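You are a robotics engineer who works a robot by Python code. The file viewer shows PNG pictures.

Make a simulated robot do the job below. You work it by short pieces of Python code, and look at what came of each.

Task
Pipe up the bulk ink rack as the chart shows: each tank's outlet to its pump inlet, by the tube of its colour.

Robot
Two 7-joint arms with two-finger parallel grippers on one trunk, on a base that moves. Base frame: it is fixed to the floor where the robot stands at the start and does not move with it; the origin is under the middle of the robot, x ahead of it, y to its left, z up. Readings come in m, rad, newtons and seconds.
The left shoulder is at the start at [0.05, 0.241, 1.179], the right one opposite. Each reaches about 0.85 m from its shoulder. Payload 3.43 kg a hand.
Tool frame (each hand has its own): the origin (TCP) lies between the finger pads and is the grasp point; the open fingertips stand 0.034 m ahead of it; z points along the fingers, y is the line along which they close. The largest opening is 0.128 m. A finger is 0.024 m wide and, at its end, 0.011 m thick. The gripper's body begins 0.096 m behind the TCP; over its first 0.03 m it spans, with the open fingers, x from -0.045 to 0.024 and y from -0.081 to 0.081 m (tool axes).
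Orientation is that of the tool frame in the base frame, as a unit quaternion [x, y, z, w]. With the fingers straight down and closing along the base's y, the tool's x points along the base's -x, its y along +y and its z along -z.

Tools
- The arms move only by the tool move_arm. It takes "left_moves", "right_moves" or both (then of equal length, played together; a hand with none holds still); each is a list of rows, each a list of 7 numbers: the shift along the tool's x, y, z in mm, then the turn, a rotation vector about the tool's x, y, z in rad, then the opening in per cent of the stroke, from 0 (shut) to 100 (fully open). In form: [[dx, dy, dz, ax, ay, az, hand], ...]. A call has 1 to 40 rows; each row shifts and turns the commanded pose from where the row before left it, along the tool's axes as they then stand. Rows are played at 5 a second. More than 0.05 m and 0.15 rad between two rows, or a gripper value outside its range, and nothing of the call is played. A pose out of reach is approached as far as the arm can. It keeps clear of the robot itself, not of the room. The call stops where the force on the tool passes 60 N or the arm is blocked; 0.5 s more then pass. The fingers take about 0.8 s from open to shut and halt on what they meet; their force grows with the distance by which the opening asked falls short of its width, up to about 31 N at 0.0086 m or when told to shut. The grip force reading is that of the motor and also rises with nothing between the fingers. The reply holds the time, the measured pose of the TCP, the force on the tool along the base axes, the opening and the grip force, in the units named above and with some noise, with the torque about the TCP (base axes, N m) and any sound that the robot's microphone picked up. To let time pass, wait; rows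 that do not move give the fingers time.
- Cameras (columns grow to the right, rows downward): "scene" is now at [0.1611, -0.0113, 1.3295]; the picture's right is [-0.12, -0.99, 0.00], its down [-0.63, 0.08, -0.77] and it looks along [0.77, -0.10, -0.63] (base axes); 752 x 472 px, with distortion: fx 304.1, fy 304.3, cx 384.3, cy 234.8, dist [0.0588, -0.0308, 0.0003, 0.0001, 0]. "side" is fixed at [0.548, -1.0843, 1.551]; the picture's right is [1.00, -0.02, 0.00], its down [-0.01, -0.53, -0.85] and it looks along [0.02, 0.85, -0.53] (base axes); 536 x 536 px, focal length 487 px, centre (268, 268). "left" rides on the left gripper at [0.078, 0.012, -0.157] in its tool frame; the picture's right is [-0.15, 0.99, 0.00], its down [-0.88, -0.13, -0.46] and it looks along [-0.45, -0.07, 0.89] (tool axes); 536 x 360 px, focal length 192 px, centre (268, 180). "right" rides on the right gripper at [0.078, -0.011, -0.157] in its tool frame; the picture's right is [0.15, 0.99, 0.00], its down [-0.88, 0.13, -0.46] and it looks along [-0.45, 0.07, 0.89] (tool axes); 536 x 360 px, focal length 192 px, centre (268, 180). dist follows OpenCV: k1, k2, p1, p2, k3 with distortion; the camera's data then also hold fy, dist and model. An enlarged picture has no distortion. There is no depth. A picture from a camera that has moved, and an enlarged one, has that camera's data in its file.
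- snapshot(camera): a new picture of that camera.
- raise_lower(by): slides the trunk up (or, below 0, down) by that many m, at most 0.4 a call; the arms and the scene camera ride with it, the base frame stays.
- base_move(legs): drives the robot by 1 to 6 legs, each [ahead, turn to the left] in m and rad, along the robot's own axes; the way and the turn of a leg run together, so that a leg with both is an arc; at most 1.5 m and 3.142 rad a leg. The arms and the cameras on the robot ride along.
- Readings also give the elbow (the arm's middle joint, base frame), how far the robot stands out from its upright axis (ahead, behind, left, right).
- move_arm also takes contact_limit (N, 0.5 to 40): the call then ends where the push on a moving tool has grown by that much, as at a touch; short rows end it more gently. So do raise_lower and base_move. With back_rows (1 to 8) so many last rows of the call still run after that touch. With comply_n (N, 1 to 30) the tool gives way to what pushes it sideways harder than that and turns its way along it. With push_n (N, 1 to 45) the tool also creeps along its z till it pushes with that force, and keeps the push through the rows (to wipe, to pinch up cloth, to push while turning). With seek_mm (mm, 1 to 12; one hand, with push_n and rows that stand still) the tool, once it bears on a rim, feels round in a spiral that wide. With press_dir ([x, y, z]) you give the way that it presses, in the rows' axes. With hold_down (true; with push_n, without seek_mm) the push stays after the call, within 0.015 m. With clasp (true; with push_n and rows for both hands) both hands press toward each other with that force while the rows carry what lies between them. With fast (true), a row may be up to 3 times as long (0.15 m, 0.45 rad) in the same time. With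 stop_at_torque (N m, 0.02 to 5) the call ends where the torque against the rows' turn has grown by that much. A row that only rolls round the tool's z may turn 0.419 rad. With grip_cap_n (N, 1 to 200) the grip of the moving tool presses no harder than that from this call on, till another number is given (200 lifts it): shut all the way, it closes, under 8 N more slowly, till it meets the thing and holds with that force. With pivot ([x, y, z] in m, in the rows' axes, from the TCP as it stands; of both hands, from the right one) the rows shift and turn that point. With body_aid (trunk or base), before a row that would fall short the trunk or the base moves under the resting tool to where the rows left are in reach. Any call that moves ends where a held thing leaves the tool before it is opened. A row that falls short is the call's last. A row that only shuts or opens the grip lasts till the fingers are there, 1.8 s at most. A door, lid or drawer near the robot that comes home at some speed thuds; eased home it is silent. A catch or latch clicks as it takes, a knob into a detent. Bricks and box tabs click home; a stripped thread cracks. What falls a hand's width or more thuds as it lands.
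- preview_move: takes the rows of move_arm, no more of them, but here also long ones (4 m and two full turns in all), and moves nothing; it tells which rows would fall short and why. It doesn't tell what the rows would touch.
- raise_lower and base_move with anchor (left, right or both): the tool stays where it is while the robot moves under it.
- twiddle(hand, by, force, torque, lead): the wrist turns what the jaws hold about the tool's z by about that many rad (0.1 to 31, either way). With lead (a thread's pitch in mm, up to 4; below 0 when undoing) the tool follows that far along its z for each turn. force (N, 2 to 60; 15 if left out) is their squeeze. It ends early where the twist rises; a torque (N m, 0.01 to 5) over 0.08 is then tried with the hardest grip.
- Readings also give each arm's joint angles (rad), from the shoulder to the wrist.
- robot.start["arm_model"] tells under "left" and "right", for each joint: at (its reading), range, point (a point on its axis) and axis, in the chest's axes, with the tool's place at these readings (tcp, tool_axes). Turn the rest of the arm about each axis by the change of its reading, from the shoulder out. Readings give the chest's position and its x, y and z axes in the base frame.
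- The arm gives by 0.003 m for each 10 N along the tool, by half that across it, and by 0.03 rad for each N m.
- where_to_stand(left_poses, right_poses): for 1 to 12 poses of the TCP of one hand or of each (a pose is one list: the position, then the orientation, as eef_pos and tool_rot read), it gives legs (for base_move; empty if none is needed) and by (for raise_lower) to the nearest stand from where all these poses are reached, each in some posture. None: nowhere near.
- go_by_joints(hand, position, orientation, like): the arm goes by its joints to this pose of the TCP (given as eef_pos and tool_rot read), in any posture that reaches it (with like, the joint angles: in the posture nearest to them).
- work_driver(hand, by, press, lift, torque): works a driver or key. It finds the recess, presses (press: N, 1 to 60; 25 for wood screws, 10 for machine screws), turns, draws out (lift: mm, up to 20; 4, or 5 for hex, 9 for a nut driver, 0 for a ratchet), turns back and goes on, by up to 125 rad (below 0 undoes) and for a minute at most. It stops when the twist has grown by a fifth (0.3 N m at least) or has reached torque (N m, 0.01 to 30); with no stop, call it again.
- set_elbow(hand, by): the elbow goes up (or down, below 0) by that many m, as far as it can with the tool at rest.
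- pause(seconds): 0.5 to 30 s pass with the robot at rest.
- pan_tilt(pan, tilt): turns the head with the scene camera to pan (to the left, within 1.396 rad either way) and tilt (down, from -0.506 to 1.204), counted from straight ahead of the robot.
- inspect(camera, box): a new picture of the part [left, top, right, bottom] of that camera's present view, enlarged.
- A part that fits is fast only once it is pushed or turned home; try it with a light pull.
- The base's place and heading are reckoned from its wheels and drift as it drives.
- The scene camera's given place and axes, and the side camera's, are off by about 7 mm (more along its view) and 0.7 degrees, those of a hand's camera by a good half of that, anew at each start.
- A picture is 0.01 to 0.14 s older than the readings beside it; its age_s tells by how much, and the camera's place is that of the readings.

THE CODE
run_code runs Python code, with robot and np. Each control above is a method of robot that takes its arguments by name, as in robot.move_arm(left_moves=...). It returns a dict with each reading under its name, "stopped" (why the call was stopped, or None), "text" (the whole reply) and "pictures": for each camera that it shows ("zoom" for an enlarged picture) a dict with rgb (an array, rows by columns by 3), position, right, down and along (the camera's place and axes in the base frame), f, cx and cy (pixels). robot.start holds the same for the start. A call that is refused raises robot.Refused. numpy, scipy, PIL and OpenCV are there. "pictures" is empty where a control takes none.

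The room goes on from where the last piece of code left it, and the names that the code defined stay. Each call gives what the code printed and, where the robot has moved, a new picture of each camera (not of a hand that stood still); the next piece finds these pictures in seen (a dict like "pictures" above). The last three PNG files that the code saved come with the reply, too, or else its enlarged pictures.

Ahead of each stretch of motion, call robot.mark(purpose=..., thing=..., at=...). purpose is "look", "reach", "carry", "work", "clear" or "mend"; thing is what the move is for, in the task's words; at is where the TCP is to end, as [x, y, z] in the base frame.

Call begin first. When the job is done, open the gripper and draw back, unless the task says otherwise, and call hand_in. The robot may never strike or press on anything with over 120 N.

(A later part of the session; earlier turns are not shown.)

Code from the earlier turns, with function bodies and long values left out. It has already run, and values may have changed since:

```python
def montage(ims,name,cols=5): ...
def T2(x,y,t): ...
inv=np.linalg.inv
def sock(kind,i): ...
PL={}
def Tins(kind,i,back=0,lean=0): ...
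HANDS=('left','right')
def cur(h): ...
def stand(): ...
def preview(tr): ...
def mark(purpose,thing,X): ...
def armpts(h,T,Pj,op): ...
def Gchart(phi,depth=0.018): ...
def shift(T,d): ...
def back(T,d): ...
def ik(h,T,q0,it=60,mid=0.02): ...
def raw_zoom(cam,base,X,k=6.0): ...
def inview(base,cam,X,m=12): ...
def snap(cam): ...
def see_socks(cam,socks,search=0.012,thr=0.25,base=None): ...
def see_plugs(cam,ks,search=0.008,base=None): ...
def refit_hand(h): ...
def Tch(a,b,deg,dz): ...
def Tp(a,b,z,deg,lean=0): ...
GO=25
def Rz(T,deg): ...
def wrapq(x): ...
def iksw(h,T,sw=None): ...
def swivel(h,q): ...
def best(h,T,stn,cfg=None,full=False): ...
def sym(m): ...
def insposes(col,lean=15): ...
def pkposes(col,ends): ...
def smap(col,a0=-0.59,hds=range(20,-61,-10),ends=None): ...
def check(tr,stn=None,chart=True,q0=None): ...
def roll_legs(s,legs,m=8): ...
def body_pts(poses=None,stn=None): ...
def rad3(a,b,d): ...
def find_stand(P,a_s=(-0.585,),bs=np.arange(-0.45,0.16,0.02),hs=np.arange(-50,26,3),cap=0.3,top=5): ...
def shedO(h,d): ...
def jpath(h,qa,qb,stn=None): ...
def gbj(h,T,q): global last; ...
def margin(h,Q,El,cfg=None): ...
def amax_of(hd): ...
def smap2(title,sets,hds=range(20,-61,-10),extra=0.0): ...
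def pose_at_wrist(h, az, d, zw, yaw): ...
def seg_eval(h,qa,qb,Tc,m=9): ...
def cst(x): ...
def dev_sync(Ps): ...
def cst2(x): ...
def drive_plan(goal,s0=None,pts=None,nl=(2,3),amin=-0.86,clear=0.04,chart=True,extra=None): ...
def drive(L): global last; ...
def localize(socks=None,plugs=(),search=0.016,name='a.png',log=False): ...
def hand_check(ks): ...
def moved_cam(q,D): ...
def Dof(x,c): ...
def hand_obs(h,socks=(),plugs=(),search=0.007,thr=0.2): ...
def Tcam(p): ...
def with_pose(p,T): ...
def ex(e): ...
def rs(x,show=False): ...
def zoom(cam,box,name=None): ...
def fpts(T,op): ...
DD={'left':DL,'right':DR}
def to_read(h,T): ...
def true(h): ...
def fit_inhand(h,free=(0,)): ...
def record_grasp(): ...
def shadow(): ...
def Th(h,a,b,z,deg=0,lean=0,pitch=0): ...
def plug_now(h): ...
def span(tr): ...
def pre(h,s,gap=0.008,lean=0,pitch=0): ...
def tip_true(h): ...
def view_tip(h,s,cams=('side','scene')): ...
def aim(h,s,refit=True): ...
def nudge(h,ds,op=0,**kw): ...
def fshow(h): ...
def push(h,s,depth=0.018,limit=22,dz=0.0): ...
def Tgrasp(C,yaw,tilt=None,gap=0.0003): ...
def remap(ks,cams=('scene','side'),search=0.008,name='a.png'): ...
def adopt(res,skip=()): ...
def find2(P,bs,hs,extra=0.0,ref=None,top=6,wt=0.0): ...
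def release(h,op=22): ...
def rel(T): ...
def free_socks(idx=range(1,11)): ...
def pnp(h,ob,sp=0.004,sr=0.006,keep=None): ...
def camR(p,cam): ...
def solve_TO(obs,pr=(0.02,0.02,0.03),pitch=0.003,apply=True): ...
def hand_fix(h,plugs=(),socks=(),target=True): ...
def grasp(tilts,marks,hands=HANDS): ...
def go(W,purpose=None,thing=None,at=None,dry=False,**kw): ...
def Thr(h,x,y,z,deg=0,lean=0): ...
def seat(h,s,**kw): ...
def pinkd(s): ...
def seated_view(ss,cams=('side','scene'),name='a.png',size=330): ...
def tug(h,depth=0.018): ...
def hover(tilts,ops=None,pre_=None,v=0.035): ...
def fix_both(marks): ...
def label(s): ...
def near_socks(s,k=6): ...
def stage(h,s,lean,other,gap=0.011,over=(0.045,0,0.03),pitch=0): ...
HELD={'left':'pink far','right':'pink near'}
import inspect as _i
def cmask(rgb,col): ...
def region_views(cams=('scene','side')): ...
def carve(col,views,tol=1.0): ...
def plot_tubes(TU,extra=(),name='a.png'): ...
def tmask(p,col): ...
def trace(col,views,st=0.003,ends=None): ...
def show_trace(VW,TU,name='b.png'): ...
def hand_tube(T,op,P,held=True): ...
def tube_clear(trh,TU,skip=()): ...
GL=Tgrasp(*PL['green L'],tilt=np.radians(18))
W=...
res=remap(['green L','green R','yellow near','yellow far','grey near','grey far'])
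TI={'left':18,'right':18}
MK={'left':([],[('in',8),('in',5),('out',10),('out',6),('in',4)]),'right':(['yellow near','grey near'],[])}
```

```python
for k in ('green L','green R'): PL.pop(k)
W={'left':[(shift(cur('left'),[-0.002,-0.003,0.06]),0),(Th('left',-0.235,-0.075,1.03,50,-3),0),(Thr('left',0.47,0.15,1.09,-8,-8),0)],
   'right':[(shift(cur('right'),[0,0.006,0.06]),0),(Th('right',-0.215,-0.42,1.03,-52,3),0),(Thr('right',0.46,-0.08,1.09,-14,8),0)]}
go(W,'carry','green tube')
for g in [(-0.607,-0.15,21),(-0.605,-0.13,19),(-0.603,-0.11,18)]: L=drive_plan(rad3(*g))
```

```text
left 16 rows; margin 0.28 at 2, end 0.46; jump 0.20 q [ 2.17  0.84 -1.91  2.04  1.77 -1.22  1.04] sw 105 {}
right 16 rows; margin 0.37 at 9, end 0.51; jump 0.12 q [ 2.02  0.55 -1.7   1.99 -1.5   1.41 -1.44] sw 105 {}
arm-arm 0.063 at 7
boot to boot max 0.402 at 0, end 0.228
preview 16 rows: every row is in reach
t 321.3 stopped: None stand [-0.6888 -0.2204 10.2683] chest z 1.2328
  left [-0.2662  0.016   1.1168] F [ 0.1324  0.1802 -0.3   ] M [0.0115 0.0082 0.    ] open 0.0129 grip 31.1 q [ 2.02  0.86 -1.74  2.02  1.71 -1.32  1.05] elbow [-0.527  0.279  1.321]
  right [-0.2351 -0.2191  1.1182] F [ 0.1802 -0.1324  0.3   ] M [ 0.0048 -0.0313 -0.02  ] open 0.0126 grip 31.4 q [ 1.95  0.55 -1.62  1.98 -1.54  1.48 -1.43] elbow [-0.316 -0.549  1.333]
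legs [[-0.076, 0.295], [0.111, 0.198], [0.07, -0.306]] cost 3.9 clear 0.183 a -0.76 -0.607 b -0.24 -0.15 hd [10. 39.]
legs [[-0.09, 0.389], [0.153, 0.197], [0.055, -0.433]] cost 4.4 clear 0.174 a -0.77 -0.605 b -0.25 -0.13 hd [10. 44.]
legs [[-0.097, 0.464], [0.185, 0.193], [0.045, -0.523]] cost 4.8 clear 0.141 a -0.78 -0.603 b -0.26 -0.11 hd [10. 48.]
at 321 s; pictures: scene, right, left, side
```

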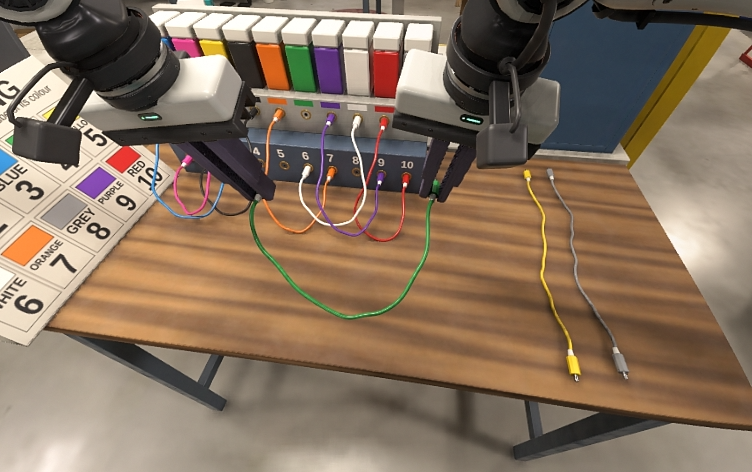

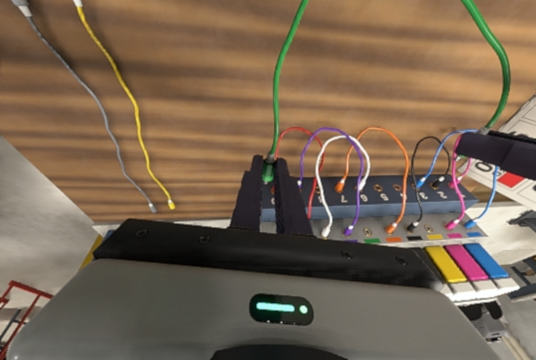

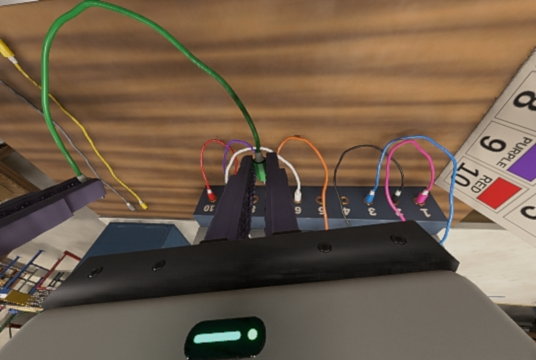

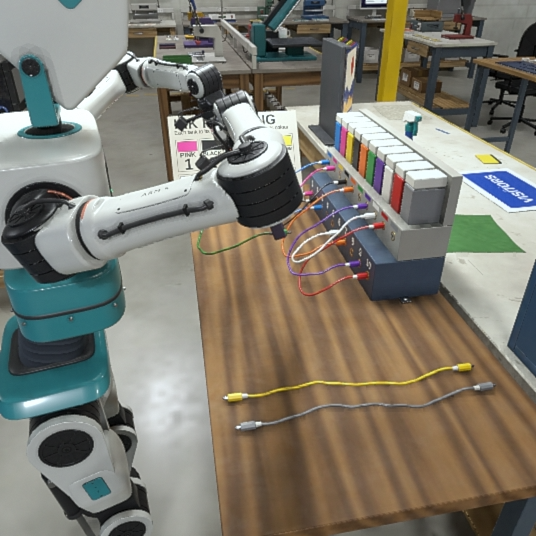

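```python
g=rad3(-0.608,-0.14,20); L=drive_plan(g)
mark('carry','green tube',(T2(*g)@inv(T2(*stand()))@cur('left'))[:3,3])
drive(L)
ob=localize(free_socks(range(1,11)),list(PL.keys()),search=0.02,name=None)
for h in HANDS:
    ob,_=hand_obs(h,free_socks(range(3,11))); DD[h]=pnp(h,ob) if len(ob)>=2 else np.eye(4)
src=_i.getsource(trace).replace("c=np.zeros(len(G)); n=np.zeros(len(G))","c=np.zeros(len(G)); n=np.zeros(len(G)); mx=np.zeros(len(G))").replace("n[ok]+=1","n[ok]+=1; mx[ok]=np.maximum(mx[ok],np.minimum(d/0.004,1)**2)").replace("c=0.004+(c/np.maximum(n,1))**1.5+(n<2)*1;","c=np.where(n>=4,c-0.8*mx,c)/np.maximum(n-(n>=4)*0.8,1); c=0.003+c**2+(n<2)*1;")
exec(src.replace('def trace','def trace2'))
VW=region_views(('scene','side','right','left')); TU={c:trace2(c,VW) for c in ('pink','blue','black','orange','white','purple','red')}
show_trace(VW,TU); plot_tubes(TU)
print(plug_now('left').round(3),plug_now('right').round(3))
```

```text
legs [[-0.088, 0.341], [0.133, 0.206], [0.064, -0.377]] cost 4.2 clear 0.183 a -0.77 -0.608 b -0.25 -0.14 hd [10. 42.]
t 325.1 stopped: None stand [-0.6041 -0.1383 20.0659] chest z 1.2329
  left [-0.2312  0.166   1.1178] F [ 0.3464  0.245  -0.3   ] M [-0.0346 -0.0245 -0.03  ] open 0.0129 grip 30.7 
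  right [-0.1599 -0.0618  1.118 ] F [ 0.6561 -0.3154  0.    ] M [ 0.0031 -0.0411  0.02  ] open 0.0126 grip 31.4 
rack shift mm [-0.7  1. ] deg 0.17 pitch -0.0001 n 7 max res 0.3 dropped []
stand [-0.6038 -0.1376 19.9007]
left true minus read: mm [ 0.7 -1.4 -1.5] +- [2.2 1.8 2.5] mrad [-1.  2.  2.] used ['in8', 'out10'] max res 0.3 dropped []
right true minus read: mm [ 1.3 -0.8 -0.5] +- [1.2 1.2 1. ] mrad [-3. -0. -0.] used ['in4', 'in5', 'in8', 'out3', 'out10'] max res 0.4 dropped []
pink length 0.409 a min -0.153 z min 0.899
blue length 0.021 a min -0.017 z min 0.948
black length 0.286 a min -0.070 z min 0.925
orange length 0.409 a min -0.156 z min 0.887
white length 0.406 a min -0.150 z min 0.914
purple length 0.316 a min -0.103 z min 0.931
red length 0.407 a min -0.153 z min 0.884
[-0.215  0.165  1.089] [-0.146 -0.057  1.087]
at 325 s; pictures: scene, right, left, side, b.png, a.png
```

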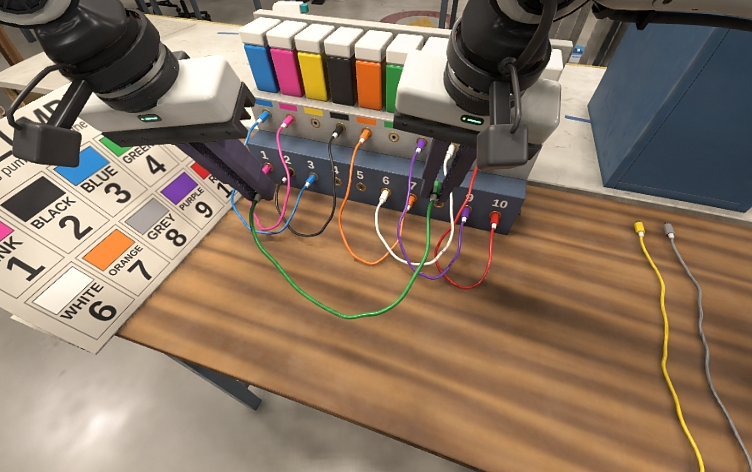

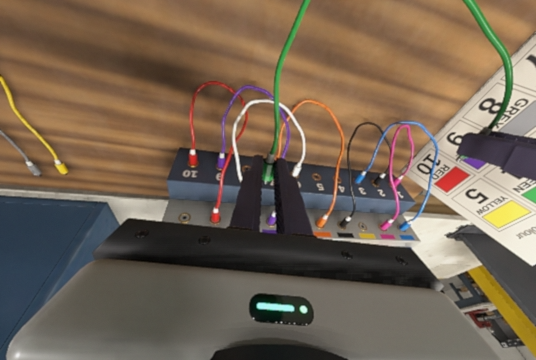

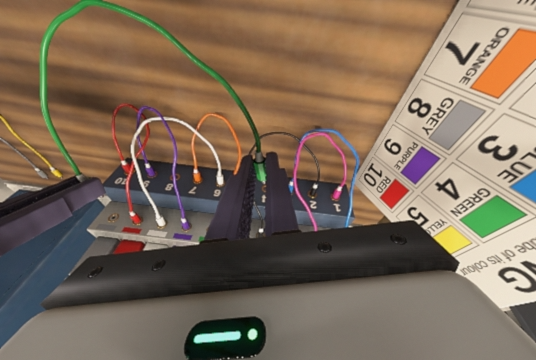

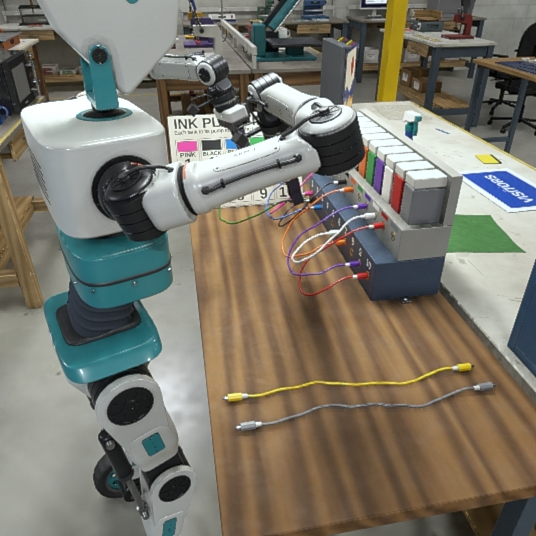

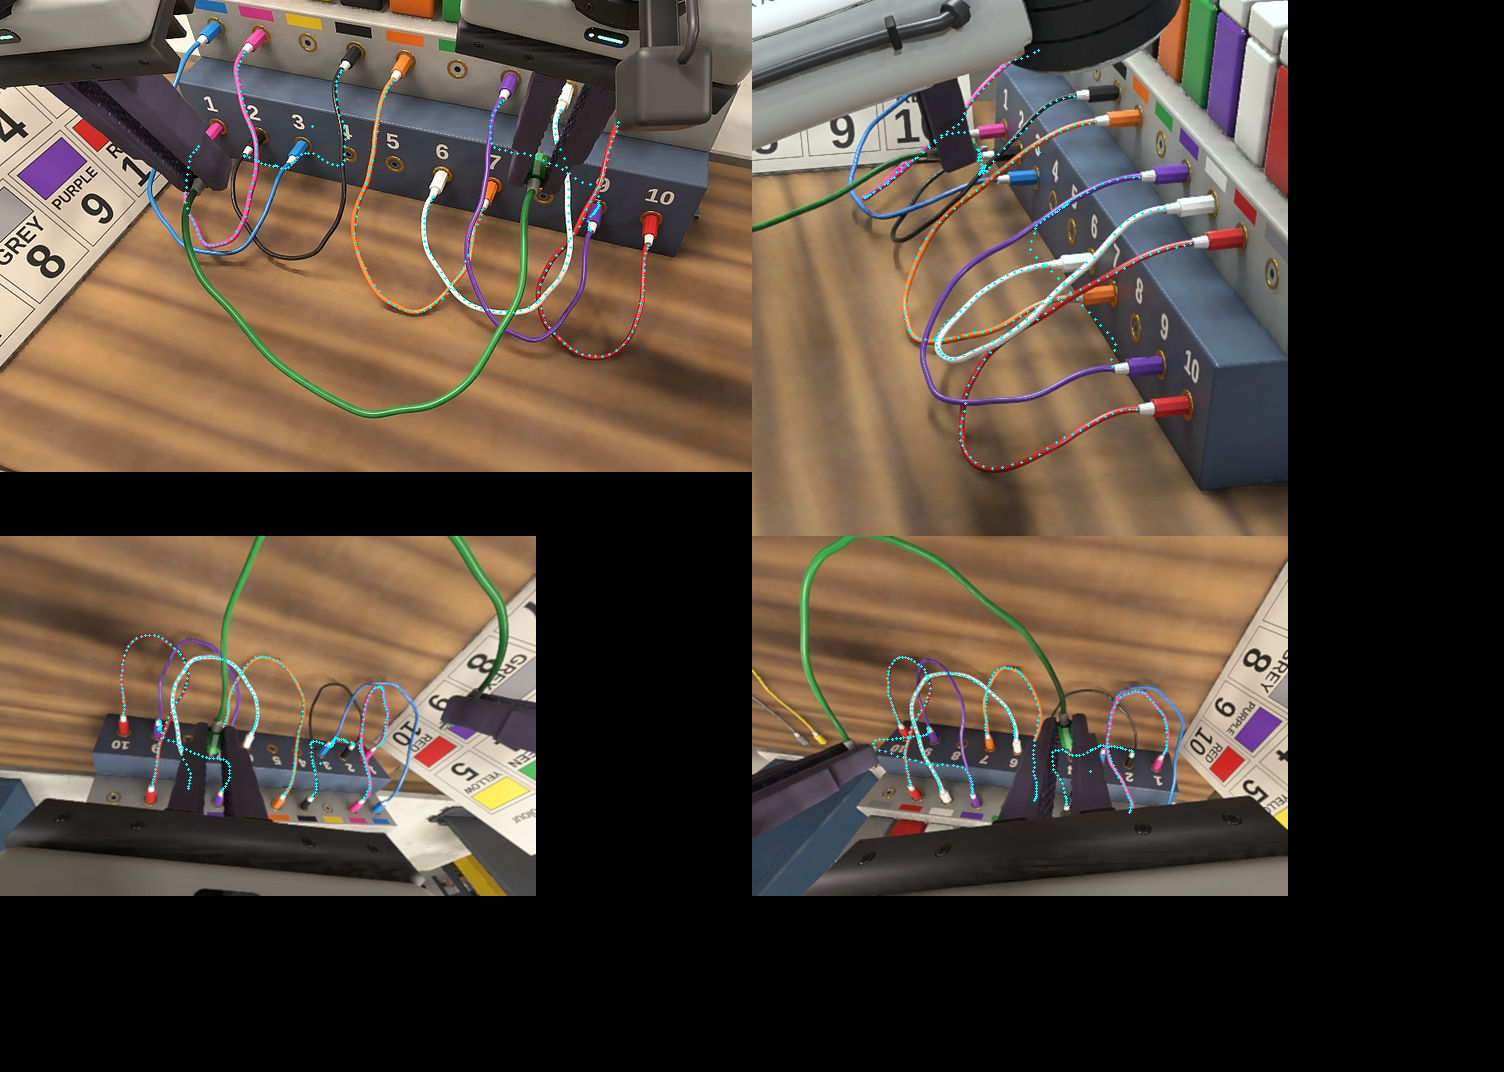

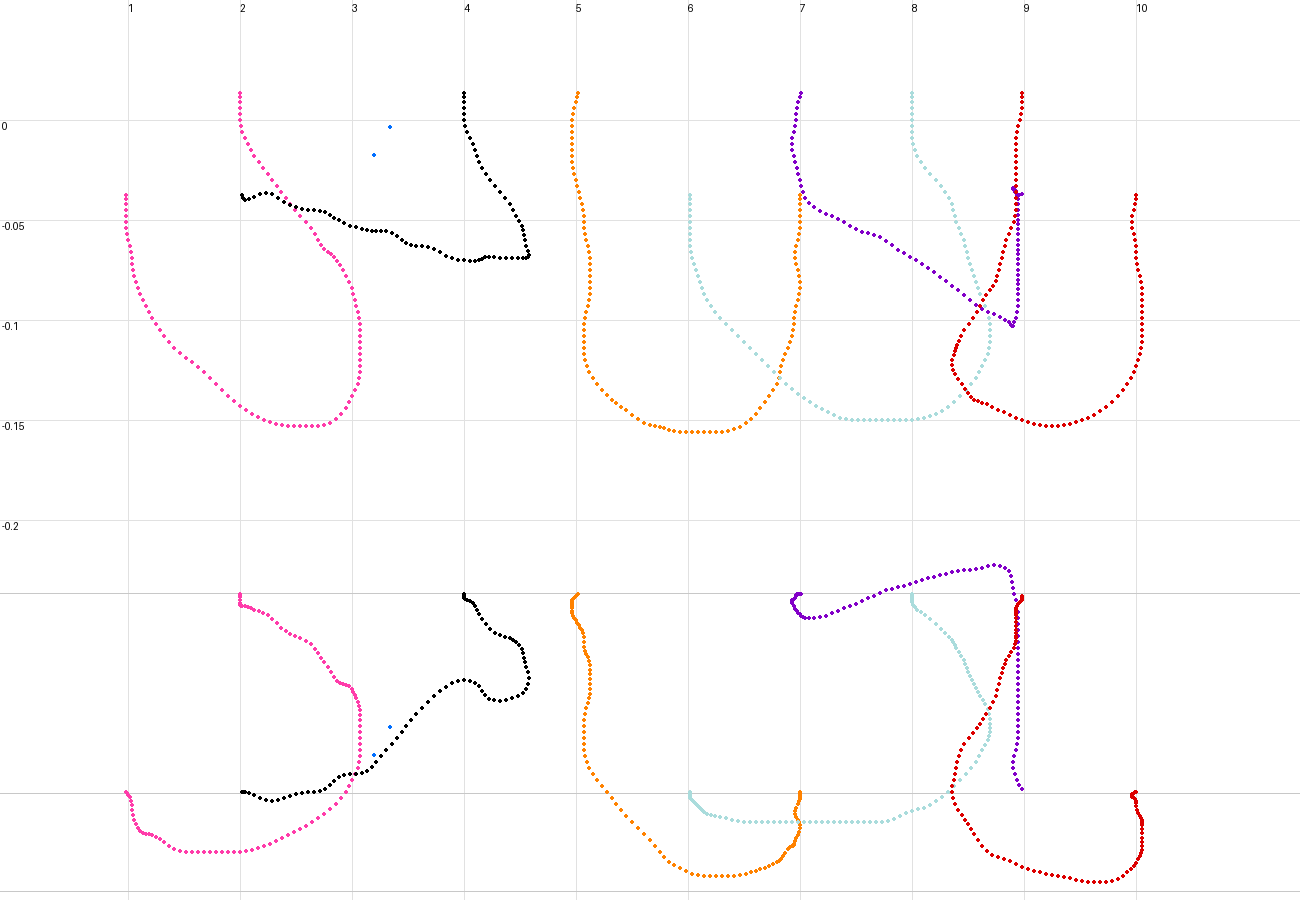

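```python
Pb=TU['black']; k=np.argmax(Pb[:,0]<-0.05); Pb=np.vstack([Pb[:k],np.linspace(Pb[k],[-0.075,0.136,0.988],10),np.linspace([-0.075,0.136,0.988],[-0.105,0.129,0.965],12),np.linspace([-0.105,0.129,0.965],[-0.14,0.145,0.925],12)])
TU={'pink':TU['pink'],'black':Pb,'orange':TU['orange'],'white':TU['white'],'red':TU['red']}
s=('in',4)
for lean in (-5,-10,-13,-16,-20):
    print(lean,[tube_clear([(pre('left',s,g,lean),o)],TU) for g,o in((0.011,0),(-0.01,0),(-0.01,22))],round(best('left',pre('left',s,-0.01,lean),stand()),2))
lean=-13
W={'left':[(Th('left',-0.12,0.185,1.035,3,-11),0),(shift(pre('left',s,0.038,lean),[0,0.011,0.04]),0),(pre('left',s,0.011,lean),0)],
   'right':[(Th('right',-0.125,-0.045,1.08,3,9),0),(Th('right',-0.11,-0.035,1.075,1,10),0),(Th('right',-0.10,-0.03,1.07,0,10),0)]}
tr=go(W,dry=True,v=0.032); tc=tube_clear(tr['left'],TU); print(tc); assert min(v[0] for v in tc.values())>0
go(W,'carry','green tube plug to inlet 4',v=0.032); aim('left',s,False)
```

```text
-5 [{'pink': (28, 0), 'black': (6, 0)}, {'black': (-4, 0)}, {'pink': (29, 0), 'black': (-9, 0), 'orange': (28, 0)}] 0.43
-10 [{'pink': (22, 0), 'black': (11, 0)}, {'pink': (22, 0), 'black': (1, 0)}, {'pink': (22, 0), 'black': (-5, 0)}] 0.41
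-13 [{'pink': (18, 0), 'black': (14, 0)}, {'pink': (18, 0), 'black': (4, 0)}, {'pink': (18, 0), 'black': (-3, 0)}] 0.4
-16 [{'pink': (15, 0), 'black': (17, 0)}, {'pink': (13, 0), 'black': (8, 0)}, {'pink': (13, 0), 'black': (1, 0)}] 0.38
-20 [{'pink': (10, 0), 'black': (21, 0)}, {'pink': (9, 0), 'black': (13, 0)}, {'pink': (8, 0), 'black': (6, 0)}] 0.35
left 10 rows; margin 0.47 at 0, end 0.49; jump 0.13 q [ 1.57  0.44 -1.78  1.15  1.76 -1.    0.35] sw 100 {'base': (0.031, 10, 154)}
right 10 rows; margin 0.51 at 0, end 0.57; jump 0.02 q [ 1.88  0.48 -1.65  1.8  -1.62  1.43 -1.43] sw 100 {}
arm-arm 0.130 at 0
boot to boot max 0.252 at 10, end 0.252
preview 10 rows: every row is in reach
{'pink': (17, 8), 'black': (14, 10)}
left 10 rows; margin 0.47 at 0, end 0.49; jump 0.13 q [ 1.57  0.44 -1.78  1.15  1.76 -1.    0.35] sw 100 {'base': (0.031, 10, 154)}
right 10 rows; margin 0.51 at 0, end 0.57; jump 0.02 q [ 1.88  0.48 -1.65  1.8  -1.62  1.43 -1.43] sw 100 {}
arm-arm 0.130 at 0
boot to boot max 0.252 at 10, end 0.252
preview 10 rows: every row is in reach
t 327.8 stopped: None stand [-0.6037 -0.1375 19.7861] chest z 1.2329
  left [-0.0492  0.1727  0.9568] F [ 0.5315  0.7194 -0.6   ] M [-0.0214 -0.0064  0.03  ] open 0.0129 grip 30.6 q [ 1.56  0.44 -1.75  1.16  1.73 -1.02  0.36] elbow [-0.408  0.312  1.226]
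  right [-0.1134 -0.0364  1.1042] F [ 0.3597 -0.2658  0.2   ] M [-0.018   0.0133  0.04  ] open 0.0126 grip 30.9 q [ 1.89  0.48 -1.65  1.81 -1.61  1.44 -1.43] elbow [-0.178 -0.371  1.32 ]
left true minus read: mm [ 1.4  0.9 -0. ] +- [2.3 3.3 2.1] mrad [ 0. -0.  1.] used ['in8'] max res 0.0 dropped []
left tip minus socket mm [-10.1  -0.9  -0.3] axis [ 1.    -0.     0.001]
at 328 s; pictures: scene, right, left, side, a.png
```

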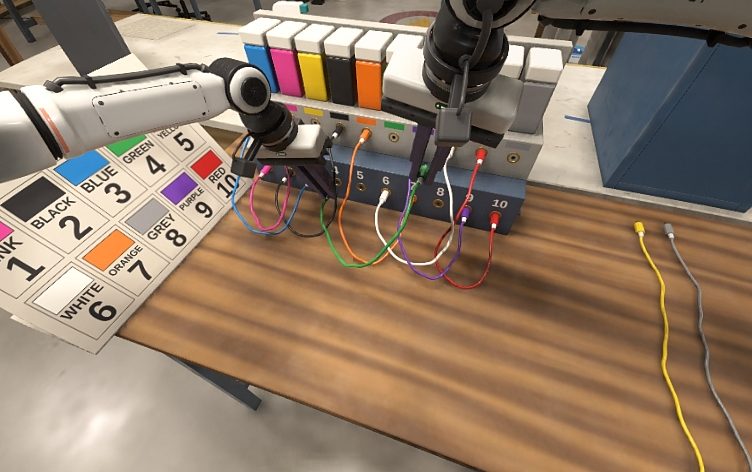

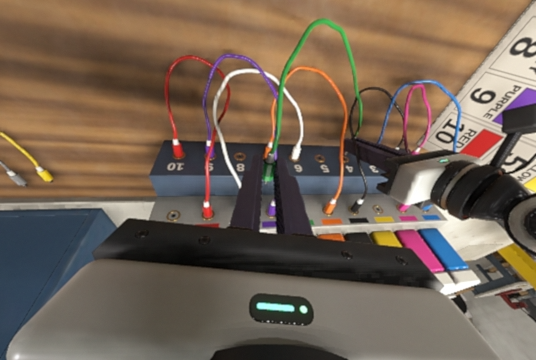

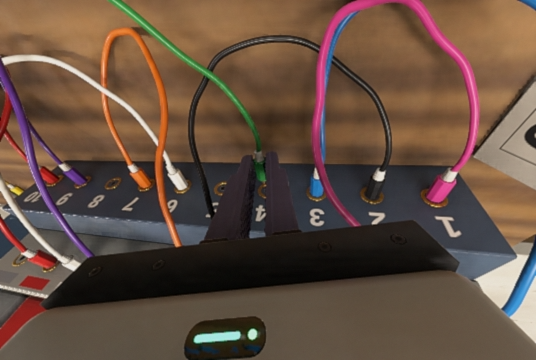

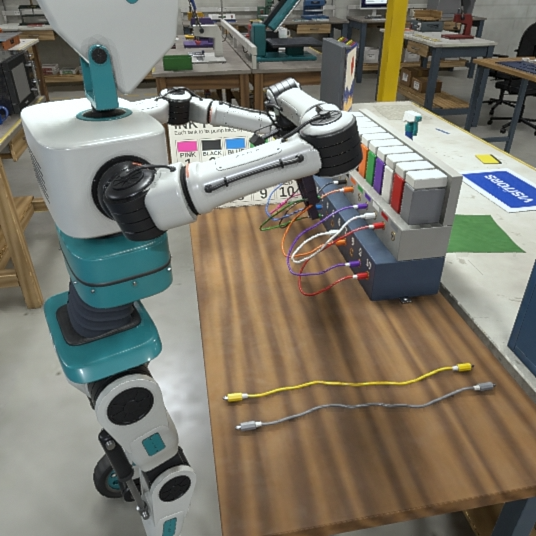

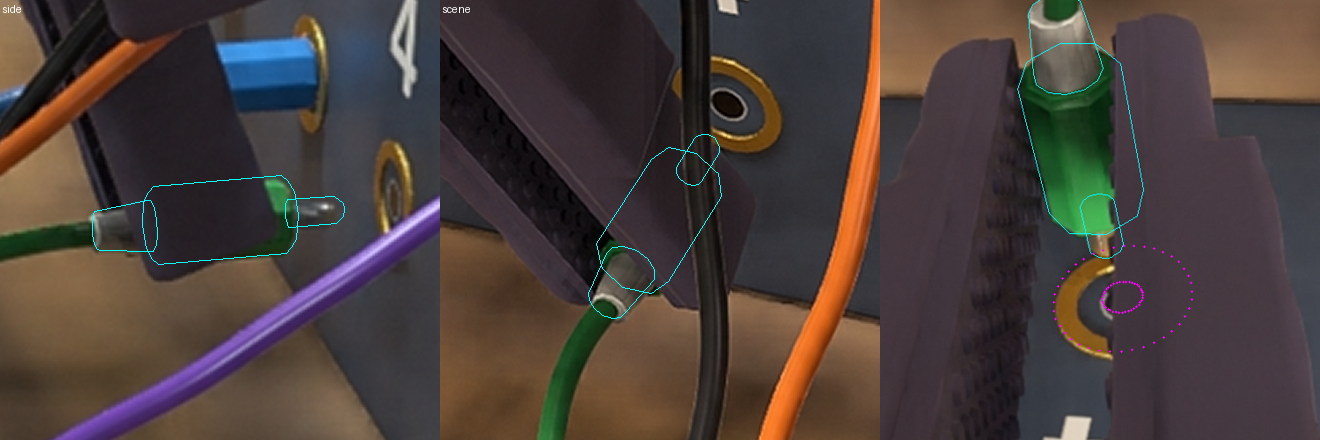

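```python
def aim2(h,s):
    base=snap(h); ob,tl=see_socks(h,near_socks(s),0.005,0.3,base); o2,t2=see_socks(h,[s],0.003,0.08,base)
    DD[h]=pnp(h,ob+o2,sp=0.002,sr=0.003,keep=f'{s[0]}{s[1]}')
    e=tip_true(h)-sock(*s); print(h,'tip minus socket mm',(e*1e3).round(1))
    montage(view_tip(h,s)+[t.resize((440,440)) for t in t2],'a.png',4); return e
aim2('left',s)
```

```text
left true minus read: mm [ 1.   0.4 -0.8] +- [0.9 0.2 0.8] mrad [-2.  0.  3.] used ['in8', 'in4'] max res 0.6 dropped []
left tip minus socket mm [-10.5  -1.3  -1. ]
at 328 s; pictures: a.png
```

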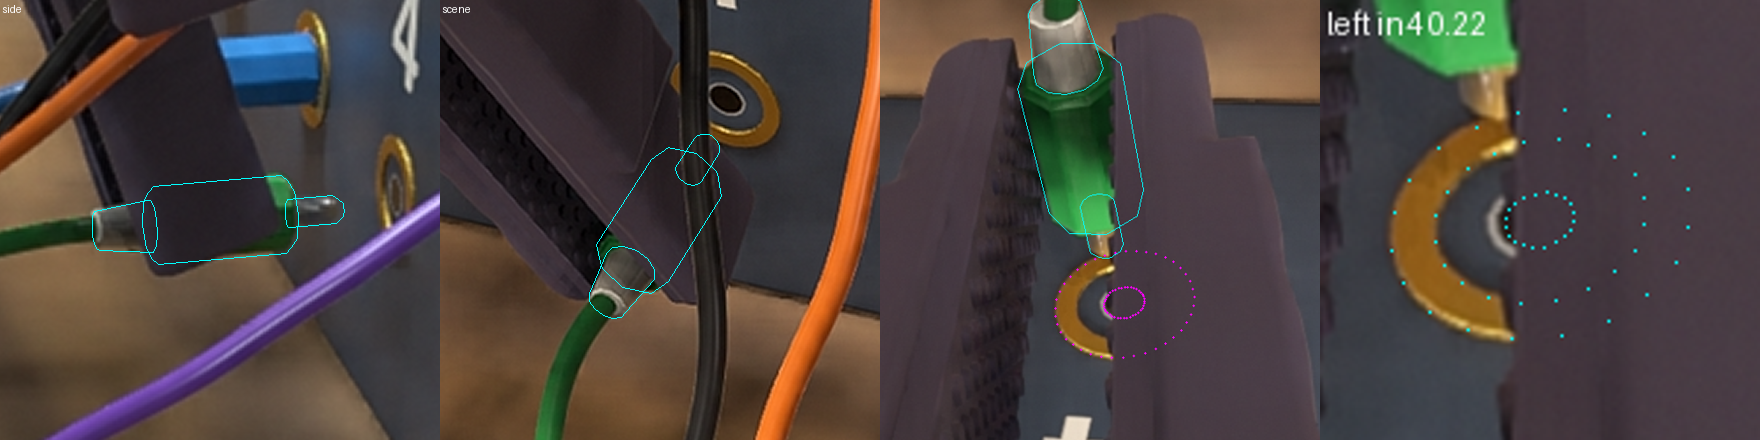

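```python
seat('left',('in',4),depth=0.0185)
T=cur('left'); s=('out',6); lean=12
other=[(back(T,0.07),22),(back(T,0.14),22),(Thr('left',0.47,0.19,1.09,15,-5),GO)]
W={'right':[(Th('right',-0.09,-0.025,1.07,0,10),0),(shift(pre('right',s,0.066,lean),[0,-0.05,0.035]),0),(pre('right',s,0.011,lean),0)],'left':other}
tr=go(W,dry=True,v=0.032); print(tube_clear(tr['left'],TU),tube_clear(tr['right'],TU))
go(W,'carry','green tube plug to its tank outlet',v=0.032); aim2('right',s)
```

```text
t 330.0 None F [-18.5   0.8   3.6] tip [ 9.9  1.2 -0.1] heard: snap
t 330.7 None F [ 3.4  0.8 -2.2] tip [10.8  1.   1.1] heard: None
right 12 rows; margin 0.45 at 12, end 0.45; jump 0.14 q [ 1.74  0.18 -1.7   1.11 -1.63  1.27 -1.8 ] sw 100 {'upper': (0.03, 11, 154), 'tanks': (0.041, 11, 154)}
left 12 rows; margin 0.40 at 0, end 0.45; jump 0.22 q [ 1.94  0.85 -1.63  2.05  1.58 -1.54  1.47] sw 95 {'base': (0.012, 0, 158)}
arm-arm 0.106 at 7
preview 12 rows: every row is in reach
{'pink': (18, 0), 'black': (-1, 0)} {}
right 12 rows; margin 0.45 at 12, end 0.45; jump 0.14 q [ 1.74  0.18 -1.7   1.11 -1.63  1.27 -1.8 ] sw 100 {'upper': (0.03, 11, 154), 'tanks': (0.041, 11, 154)}
left 12 rows; margin 0.40 at 0, end 0.45; jump 0.22 q [ 1.94  0.85 -1.63  2.05  1.58 -1.54  1.47] sw 95 {'base': (0.012, 0, 158)}
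arm-arm 0.106 at 7
preview 12 rows: every row is in reach
t 334.3 stopped: None stand [-0.6037 -0.1375 19.7861] chest z 1.2319
  left [-0.2379  0.1963  1.1204] F [ 0.3769 -0.1672  0.5   ] M [-0.033  -0.0145 -0.01  ] open 0.0316 grip 0.0 q [ 2.08  0.84 -1.79  2.04  1.64 -1.44  1.45] elbow [-0.531  0.375  1.338]
  right [0.0007 0.051  1.0573] F [-0.677  -0.3895  0.5   ] M [ 0.0099 -0.0017 -0.02  ] open 0.0126 grip 30.9 q [ 1.72  0.18 -1.67  1.11 -1.66  1.29 -1.79] elbow [-0.177 -0.277  1.275]
right true minus read: mm [ 1.9 -1.7 -0.2] +- [0.3 0.2 0.2] mrad [-1.  0.  1.] used ['out3', 'out10', 'in5', 'in8', 'out6'] max res 0.5 dropped []
right tip minus socket mm [-10.9  -0.4  -1.5]
at 334 s; pictures: scene, right, left, side, a.png
```

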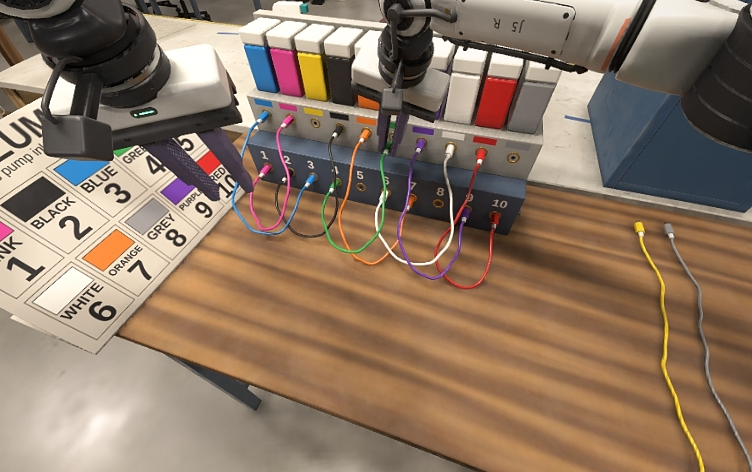

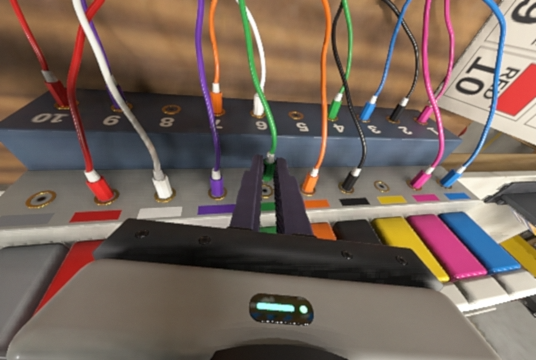

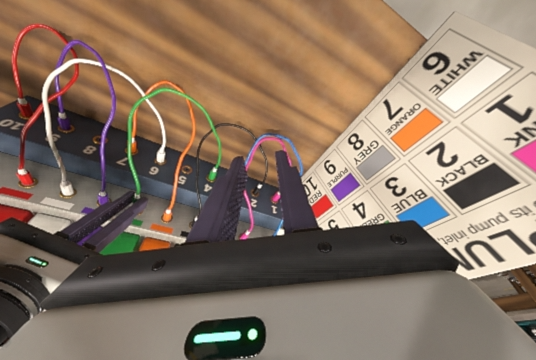

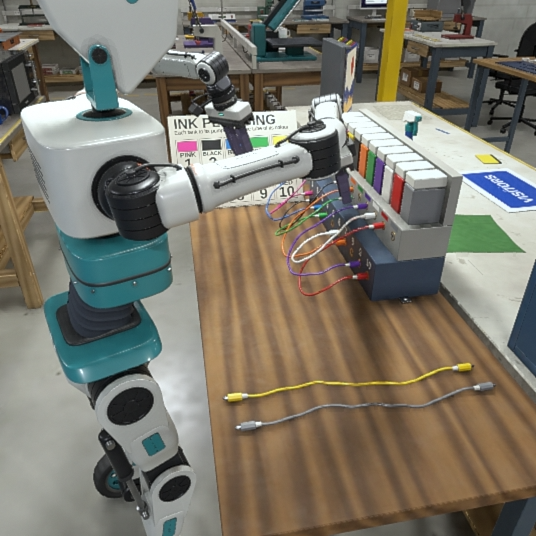

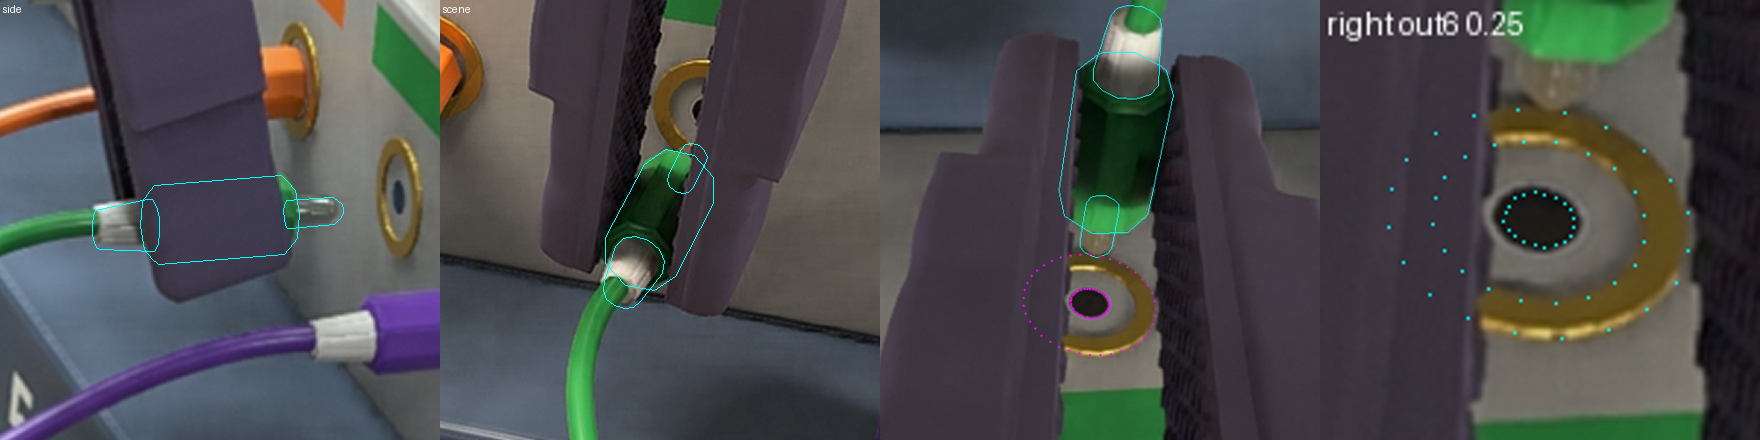

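```python
seat('right',('out',6),depth=0.0185)
T=cur('right')
W={'right':[(back(T,0.06),22),(Thr('right',0.49,-0.10,1.10,-30,5),GO),(Thr('right',0.42,-0.17,1.08,-65,0),GO)]}
go(W,'clear','green tube plug')
res=remap(['yellow near','yellow far','grey near','grey far']); adopt(res)
for col in ('grey','yellow'):
  GL=Tgrasp(*PL[col+' far'],tilt=np.radians(20)); GRr=Tgrasp(*PL[col+' near'],tilt=np.radians(18)); print(col)
  for hd in (-45,-40,-35,-30,-25):
    row=[]
    for b in (-0.22,-0.26,-0.30,-0.34,-0.38,-0.42):
        st=rad3(amax_of(np.radians(hd))-0.003,b,hd); row.append('%5.2f/%5.2f'%(best('left',GL,st),best('right',GRr,st)))
    print(hd,'%.3f'%st[0],' '.join(row))
R=find2([('left',Tins('in',8,0,np.radians(-12))),('right',Tins('out',10,0,np.radians(10)))],np.arange(-0.38,-0.16,0.03),[-10,-5,0,5,10,15],top=30)
```

```text
t 336.4 None F [-13.2  -2.4  -1.8] tip [11.7  0.   0.7] heard: snap
t 337.1 None F [ 1.8  0.8 -2.3] tip [10.5 -0.  -1. ] heard: None
right 13 rows; margin 0.29 at 10, end 0.31; jump 0.19 q [ 2.08  0.52 -1.81  1.93 -1.34  1.69 -0.67] sw 110 {'base': (0.048, 0, 174), 'upper': (0.01, 0, 166), 'tanks': (0.021, 0, 166)}
preview 13 rows: every row is in reach
t 341.7 stopped: None stand [-0.6037 -0.1375 19.7861] chest z 1.2323
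  left [-0.2378  0.1961  1.1201] F [ 0.3597 -0.2658 -0.8   ] M [-0.0086 -0.0493 -0.01  ] open 0.0316 grip 0.2 q [ 2.08  0.84 -1.79  2.04  1.64 -1.44  1.45] elbow [-0.531  0.375  1.338]
  right [-0.1603 -0.1462  1.1121] F [-0.5395  0.3986  0.1   ] M [-0.0069 -0.0394 -0.02  ] open 0.0317 grip 0.1 q [ 2.01  0.53 -1.72  1.93 -1.38  1.76 -0.66] elbow [-0.189 -0.395  1.346]
yellow near [('side', [0.1, -0.1], np.float64(0.4))]
yellow far [('scene', [-0.2, 0.3], np.float64(0.6)), ('side', [-0.3, -0.0], np.float64(-0.4))]
grey near [('side', [0.0, -0.1], np.float64(0.5))]
grey far [('scene', [-0.2, 0.2], np.float64(1.0)), ('side', [-0.3, -0.0], np.float64(-0.6))]
grey
-45 -0.635 -1.00/ 0.23  0.12/ 0.17  0.31/ 0.11  0.44/ 0.03  0.54/-0.06  0.62/-1.00
-40 -0.632 -1.00/ 0.35 -1.00/ 0.30  0.18/ 0.23  0.34/ 0.15  0.46/ 0.06  0.55/-0.04
-35 -0.628 -1.00/ 0.47 -1.00/ 0.42 -0.01/ 0.35  0.23/ 0.27  0.37/ 0.18  0.47/ 0.08
-30 -0.623 -1.00/ 0.56 -1.00/ 0.52 -1.00/ 0.47  0.08/ 0.38  0.27/ 0.30  0.39/ 0.19
-25 -0.615 -1.00/ 0.55 -1.00/ 0.56 -1.00/ 0.56 -1.00/ 0.50  0.16/ 0.41  0.31/ 0.31
yellow
-45 -0.635  0.28/ 0.18  0.42/ 0.10  0.53/ 0.02  0.62/-0.07  0.69/-1.00  0.75/-1.00
-40 -0.632  0.13/ 0.30  0.32/ 0.22  0.45/ 0.13  0.55/ 0.04  0.63/-0.07  0.69/-1.00
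-35 -0.628 -0.12/ 0.41  0.20/ 0.34  0.35/ 0.25  0.47/ 0.15  0.56/ 0.04  0.63/-0.07
-30 -0.623 -1.00/ 0.52  0.04/ 0.45  0.25/ 0.36  0.39/ 0.26  0.49/ 0.15  0.57/ 0.04
-25 -0.615 -1.00/ 0.58 -1.00/ 0.54  0.13/ 0.47  0.30/ 0.37  0.42/ 0.26  0.51/ 0.14
[(0.65, -0.583, -0.2, 10), (0.64, -0.57, -0.17, 5), (0.64, -0.583, -0.17, 10), (0.59, -0.594, -0.23, 15), (0.58, -0.583, -0.23, 10), (0.58, -0.594, -0.26, 15), (0.55, -0.57, -0.2, 5), (0.54, -0.594, -0.2, 15), (0.51, -0.594, -0.29, 15), (0.5, -0.57, -0.17, 0), (0.48, -0.583, -0.26, 10), (0.47, -0.594, -0.17, 15), (0.46, -0.57, -0.23, 5), (0.41, -0.57, -0.2, 0), (0.41, -0.594, -0.32, 15), (0.38, -0.583, -0.29, 10), (0.36, -0.57, -0.26, 5), (0.35, -0.57, -0.17, -5), (0.31, -0.57, -0.23, 0), (0.29, -0.594, -0.35, 15), (0.27, -0.583, -0.32, 10), (0.26, -0.57, -0.2, -5), (0.25, -0.57, -0.29, 5), (0.21, -0.57, -0.26, 0), (0.17, -0.583, -0.17, -10), (0.16, -0.57, -0.23, -5), (0.16, -0.594, -0.38, 15), (0.15, -0.583, -0.35, 10), (0.14, -0.57, -0.32, 5), (0.1, -0.57, -0.29, 0)]
at 342 s; pictures: scene, right, side, a.png
```

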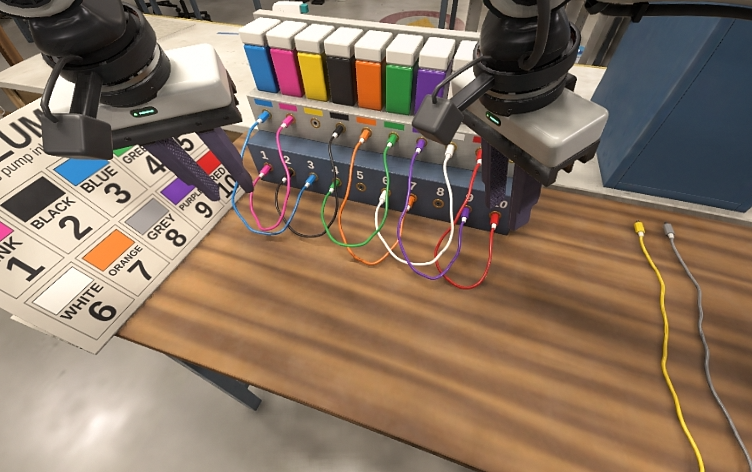

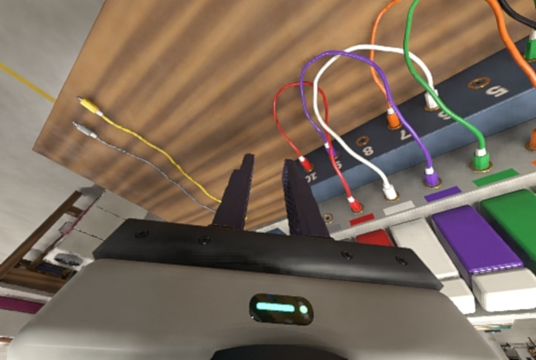

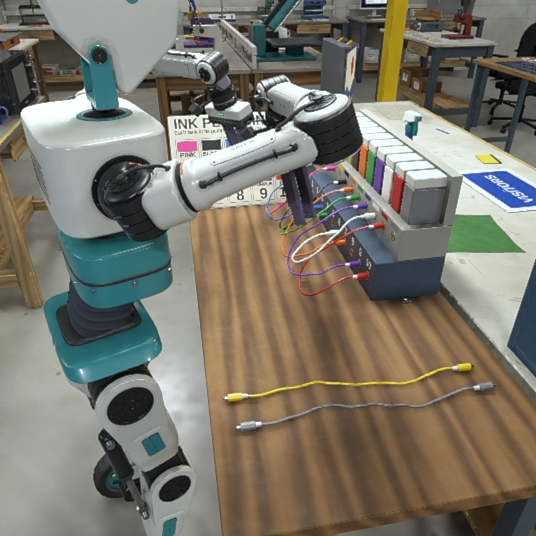

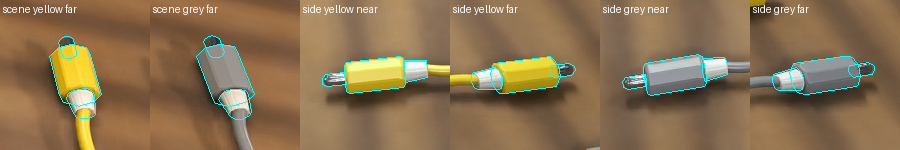

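```python
GL=Tgrasp(*PL['grey far'],tilt=np.radians(20))
st=rad3(-0.627,-0.385,-31); L=drive_plan(st)
mark('reach','grey tube',GL[:3,3])
drive(L)
ob=localize([('out',10),('in',8)],list(PL.keys()),search=0.025)
```

```text
legs [[-0.274, 0.03], [-0.0, -0.984], [0.278, 0.067]] cost 6.3 clear 0.171 a -0.86 -0.604 b -0.38 -0.14 hd [-35.  22.]
t 348.1 stopped: None stand [ -0.6317  -0.4013 -32.4678] chest z 1.2319
  left [-0.1416 -0.485   1.1216] F [-0.0046 -0.6083  0.4   ] M [ 0.0163 -0.0231  0.    ] open 0.0316 grip 0.0 
  right [-0.3662 -0.7548  1.1114] F [-0.1157 -0.0813  0.1   ] M [0.0017 0.0099 0.    ] open 0.0317 grip 0.0 
rack shift mm [  2.9 -12.9] deg -0.73 pitch 0.0033 n 4 max res 0.3 dropped []
stand [ -0.6296  -0.3964 -31.7374]
at 348 s; pictures: scene, right, left, side, a.png
```

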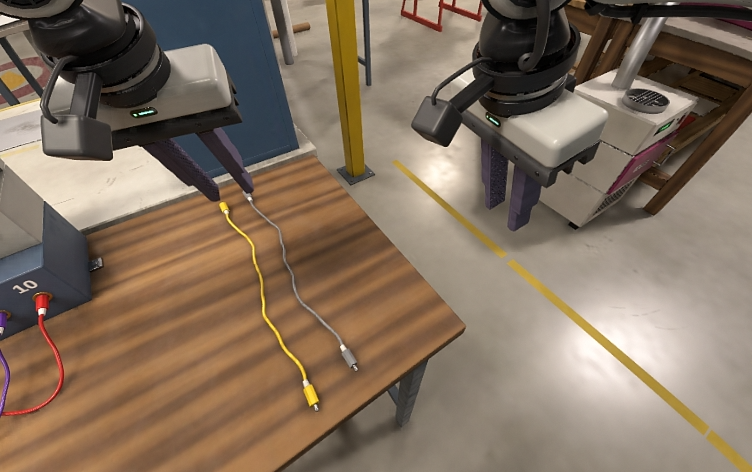

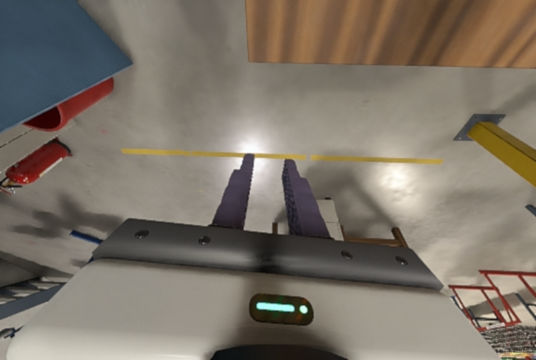

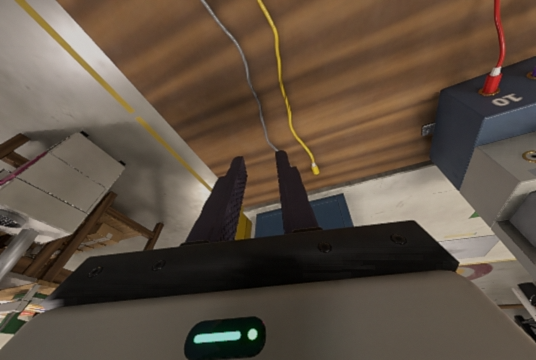

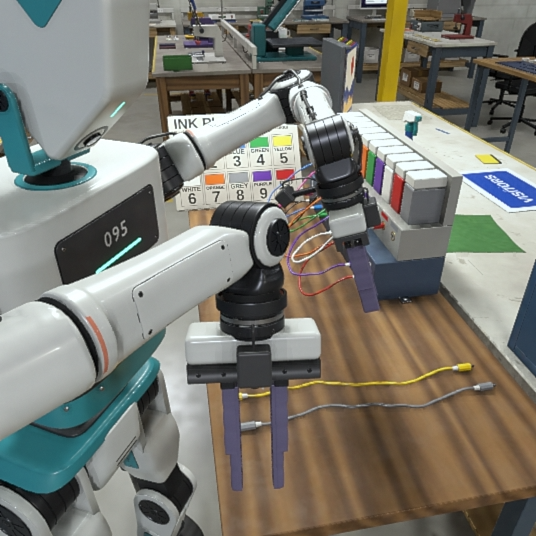

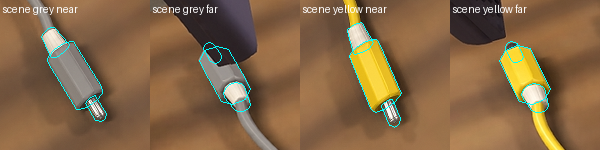

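```python
HELD.update(left='grey far',right='grey near'); TI={'left':20,'right':18}
MK={'left':(['yellow far'],[]),'right':(['yellow near'],[])}
DD['left']=np.eye(4);DD['right']=np.eye(4)
pre_={'left':Tp(-0.01,-0.50,1.04,-7),'right':Tp(-0.36,-0.68,1.04,-128)}
hover(TI,pre_=pre_)
fix_both(MK)
```

```text
left 15 rows; margin 0.36 at 15, end 0.36; jump 0.11 q [ 1.54  0.46 -1.77  0.96  1.34 -1.22  1.15] sw 100 {}
right 15 rows; margin 0.19 at 14, end 0.20; jump 0.15 q [ 1.52 -0.07 -1.73  1.47 -1.35  1.59  0.94] sw 95 {}
arm-arm 0.078 at 8
preview 15 rows: every row is in reach
t 351.5 stopped: None stand [ -0.6292  -0.3967 -31.7374] chest z 1.2324
  left [ 0.0943 -0.5115  0.944 ] F [-0.1815  0.1306 -0.8   ] M [-0.0111 -0.0691  0.01  ] open 0.0316 grip 0.1 q [ 1.61  0.44 -1.94  0.95  1.48 -1.15  1.15] elbow [-0.15  -0.274  1.236]
  right [-0.3234 -0.5214  0.9429] F [-0.7102  0.621  -0.8   ] M [ 0.028  -0.0146  0.02  ] open 0.0317 grip 0.1 q [ 1.7  -0.12 -1.92  1.46 -1.13  1.42  0.87] elbow [-0.427 -0.74   1.267]
left true minus read: mm [ 2.4 -2.7  0.7] +- [1.1 0.5 1.4] mrad [-1. -0.  1.] used ['yellow far', 'grey far'] max res 0.2 dropped []
   grey far seen minus map mm [-0.1  0.   0. ] deg 0.0
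right true minus read: mm [ 4.4 -0.3  2.6] +- [1.2 0.5 1.4] mrad [ 1. -0. -0.] used ['yellow near', 'grey near'] max res 0.3 dropped []
   grey near seen minus map mm [-0.1  0.1  0. ] deg -0.5
at 351 s; pictures: scene, right, left, side, a.png
```

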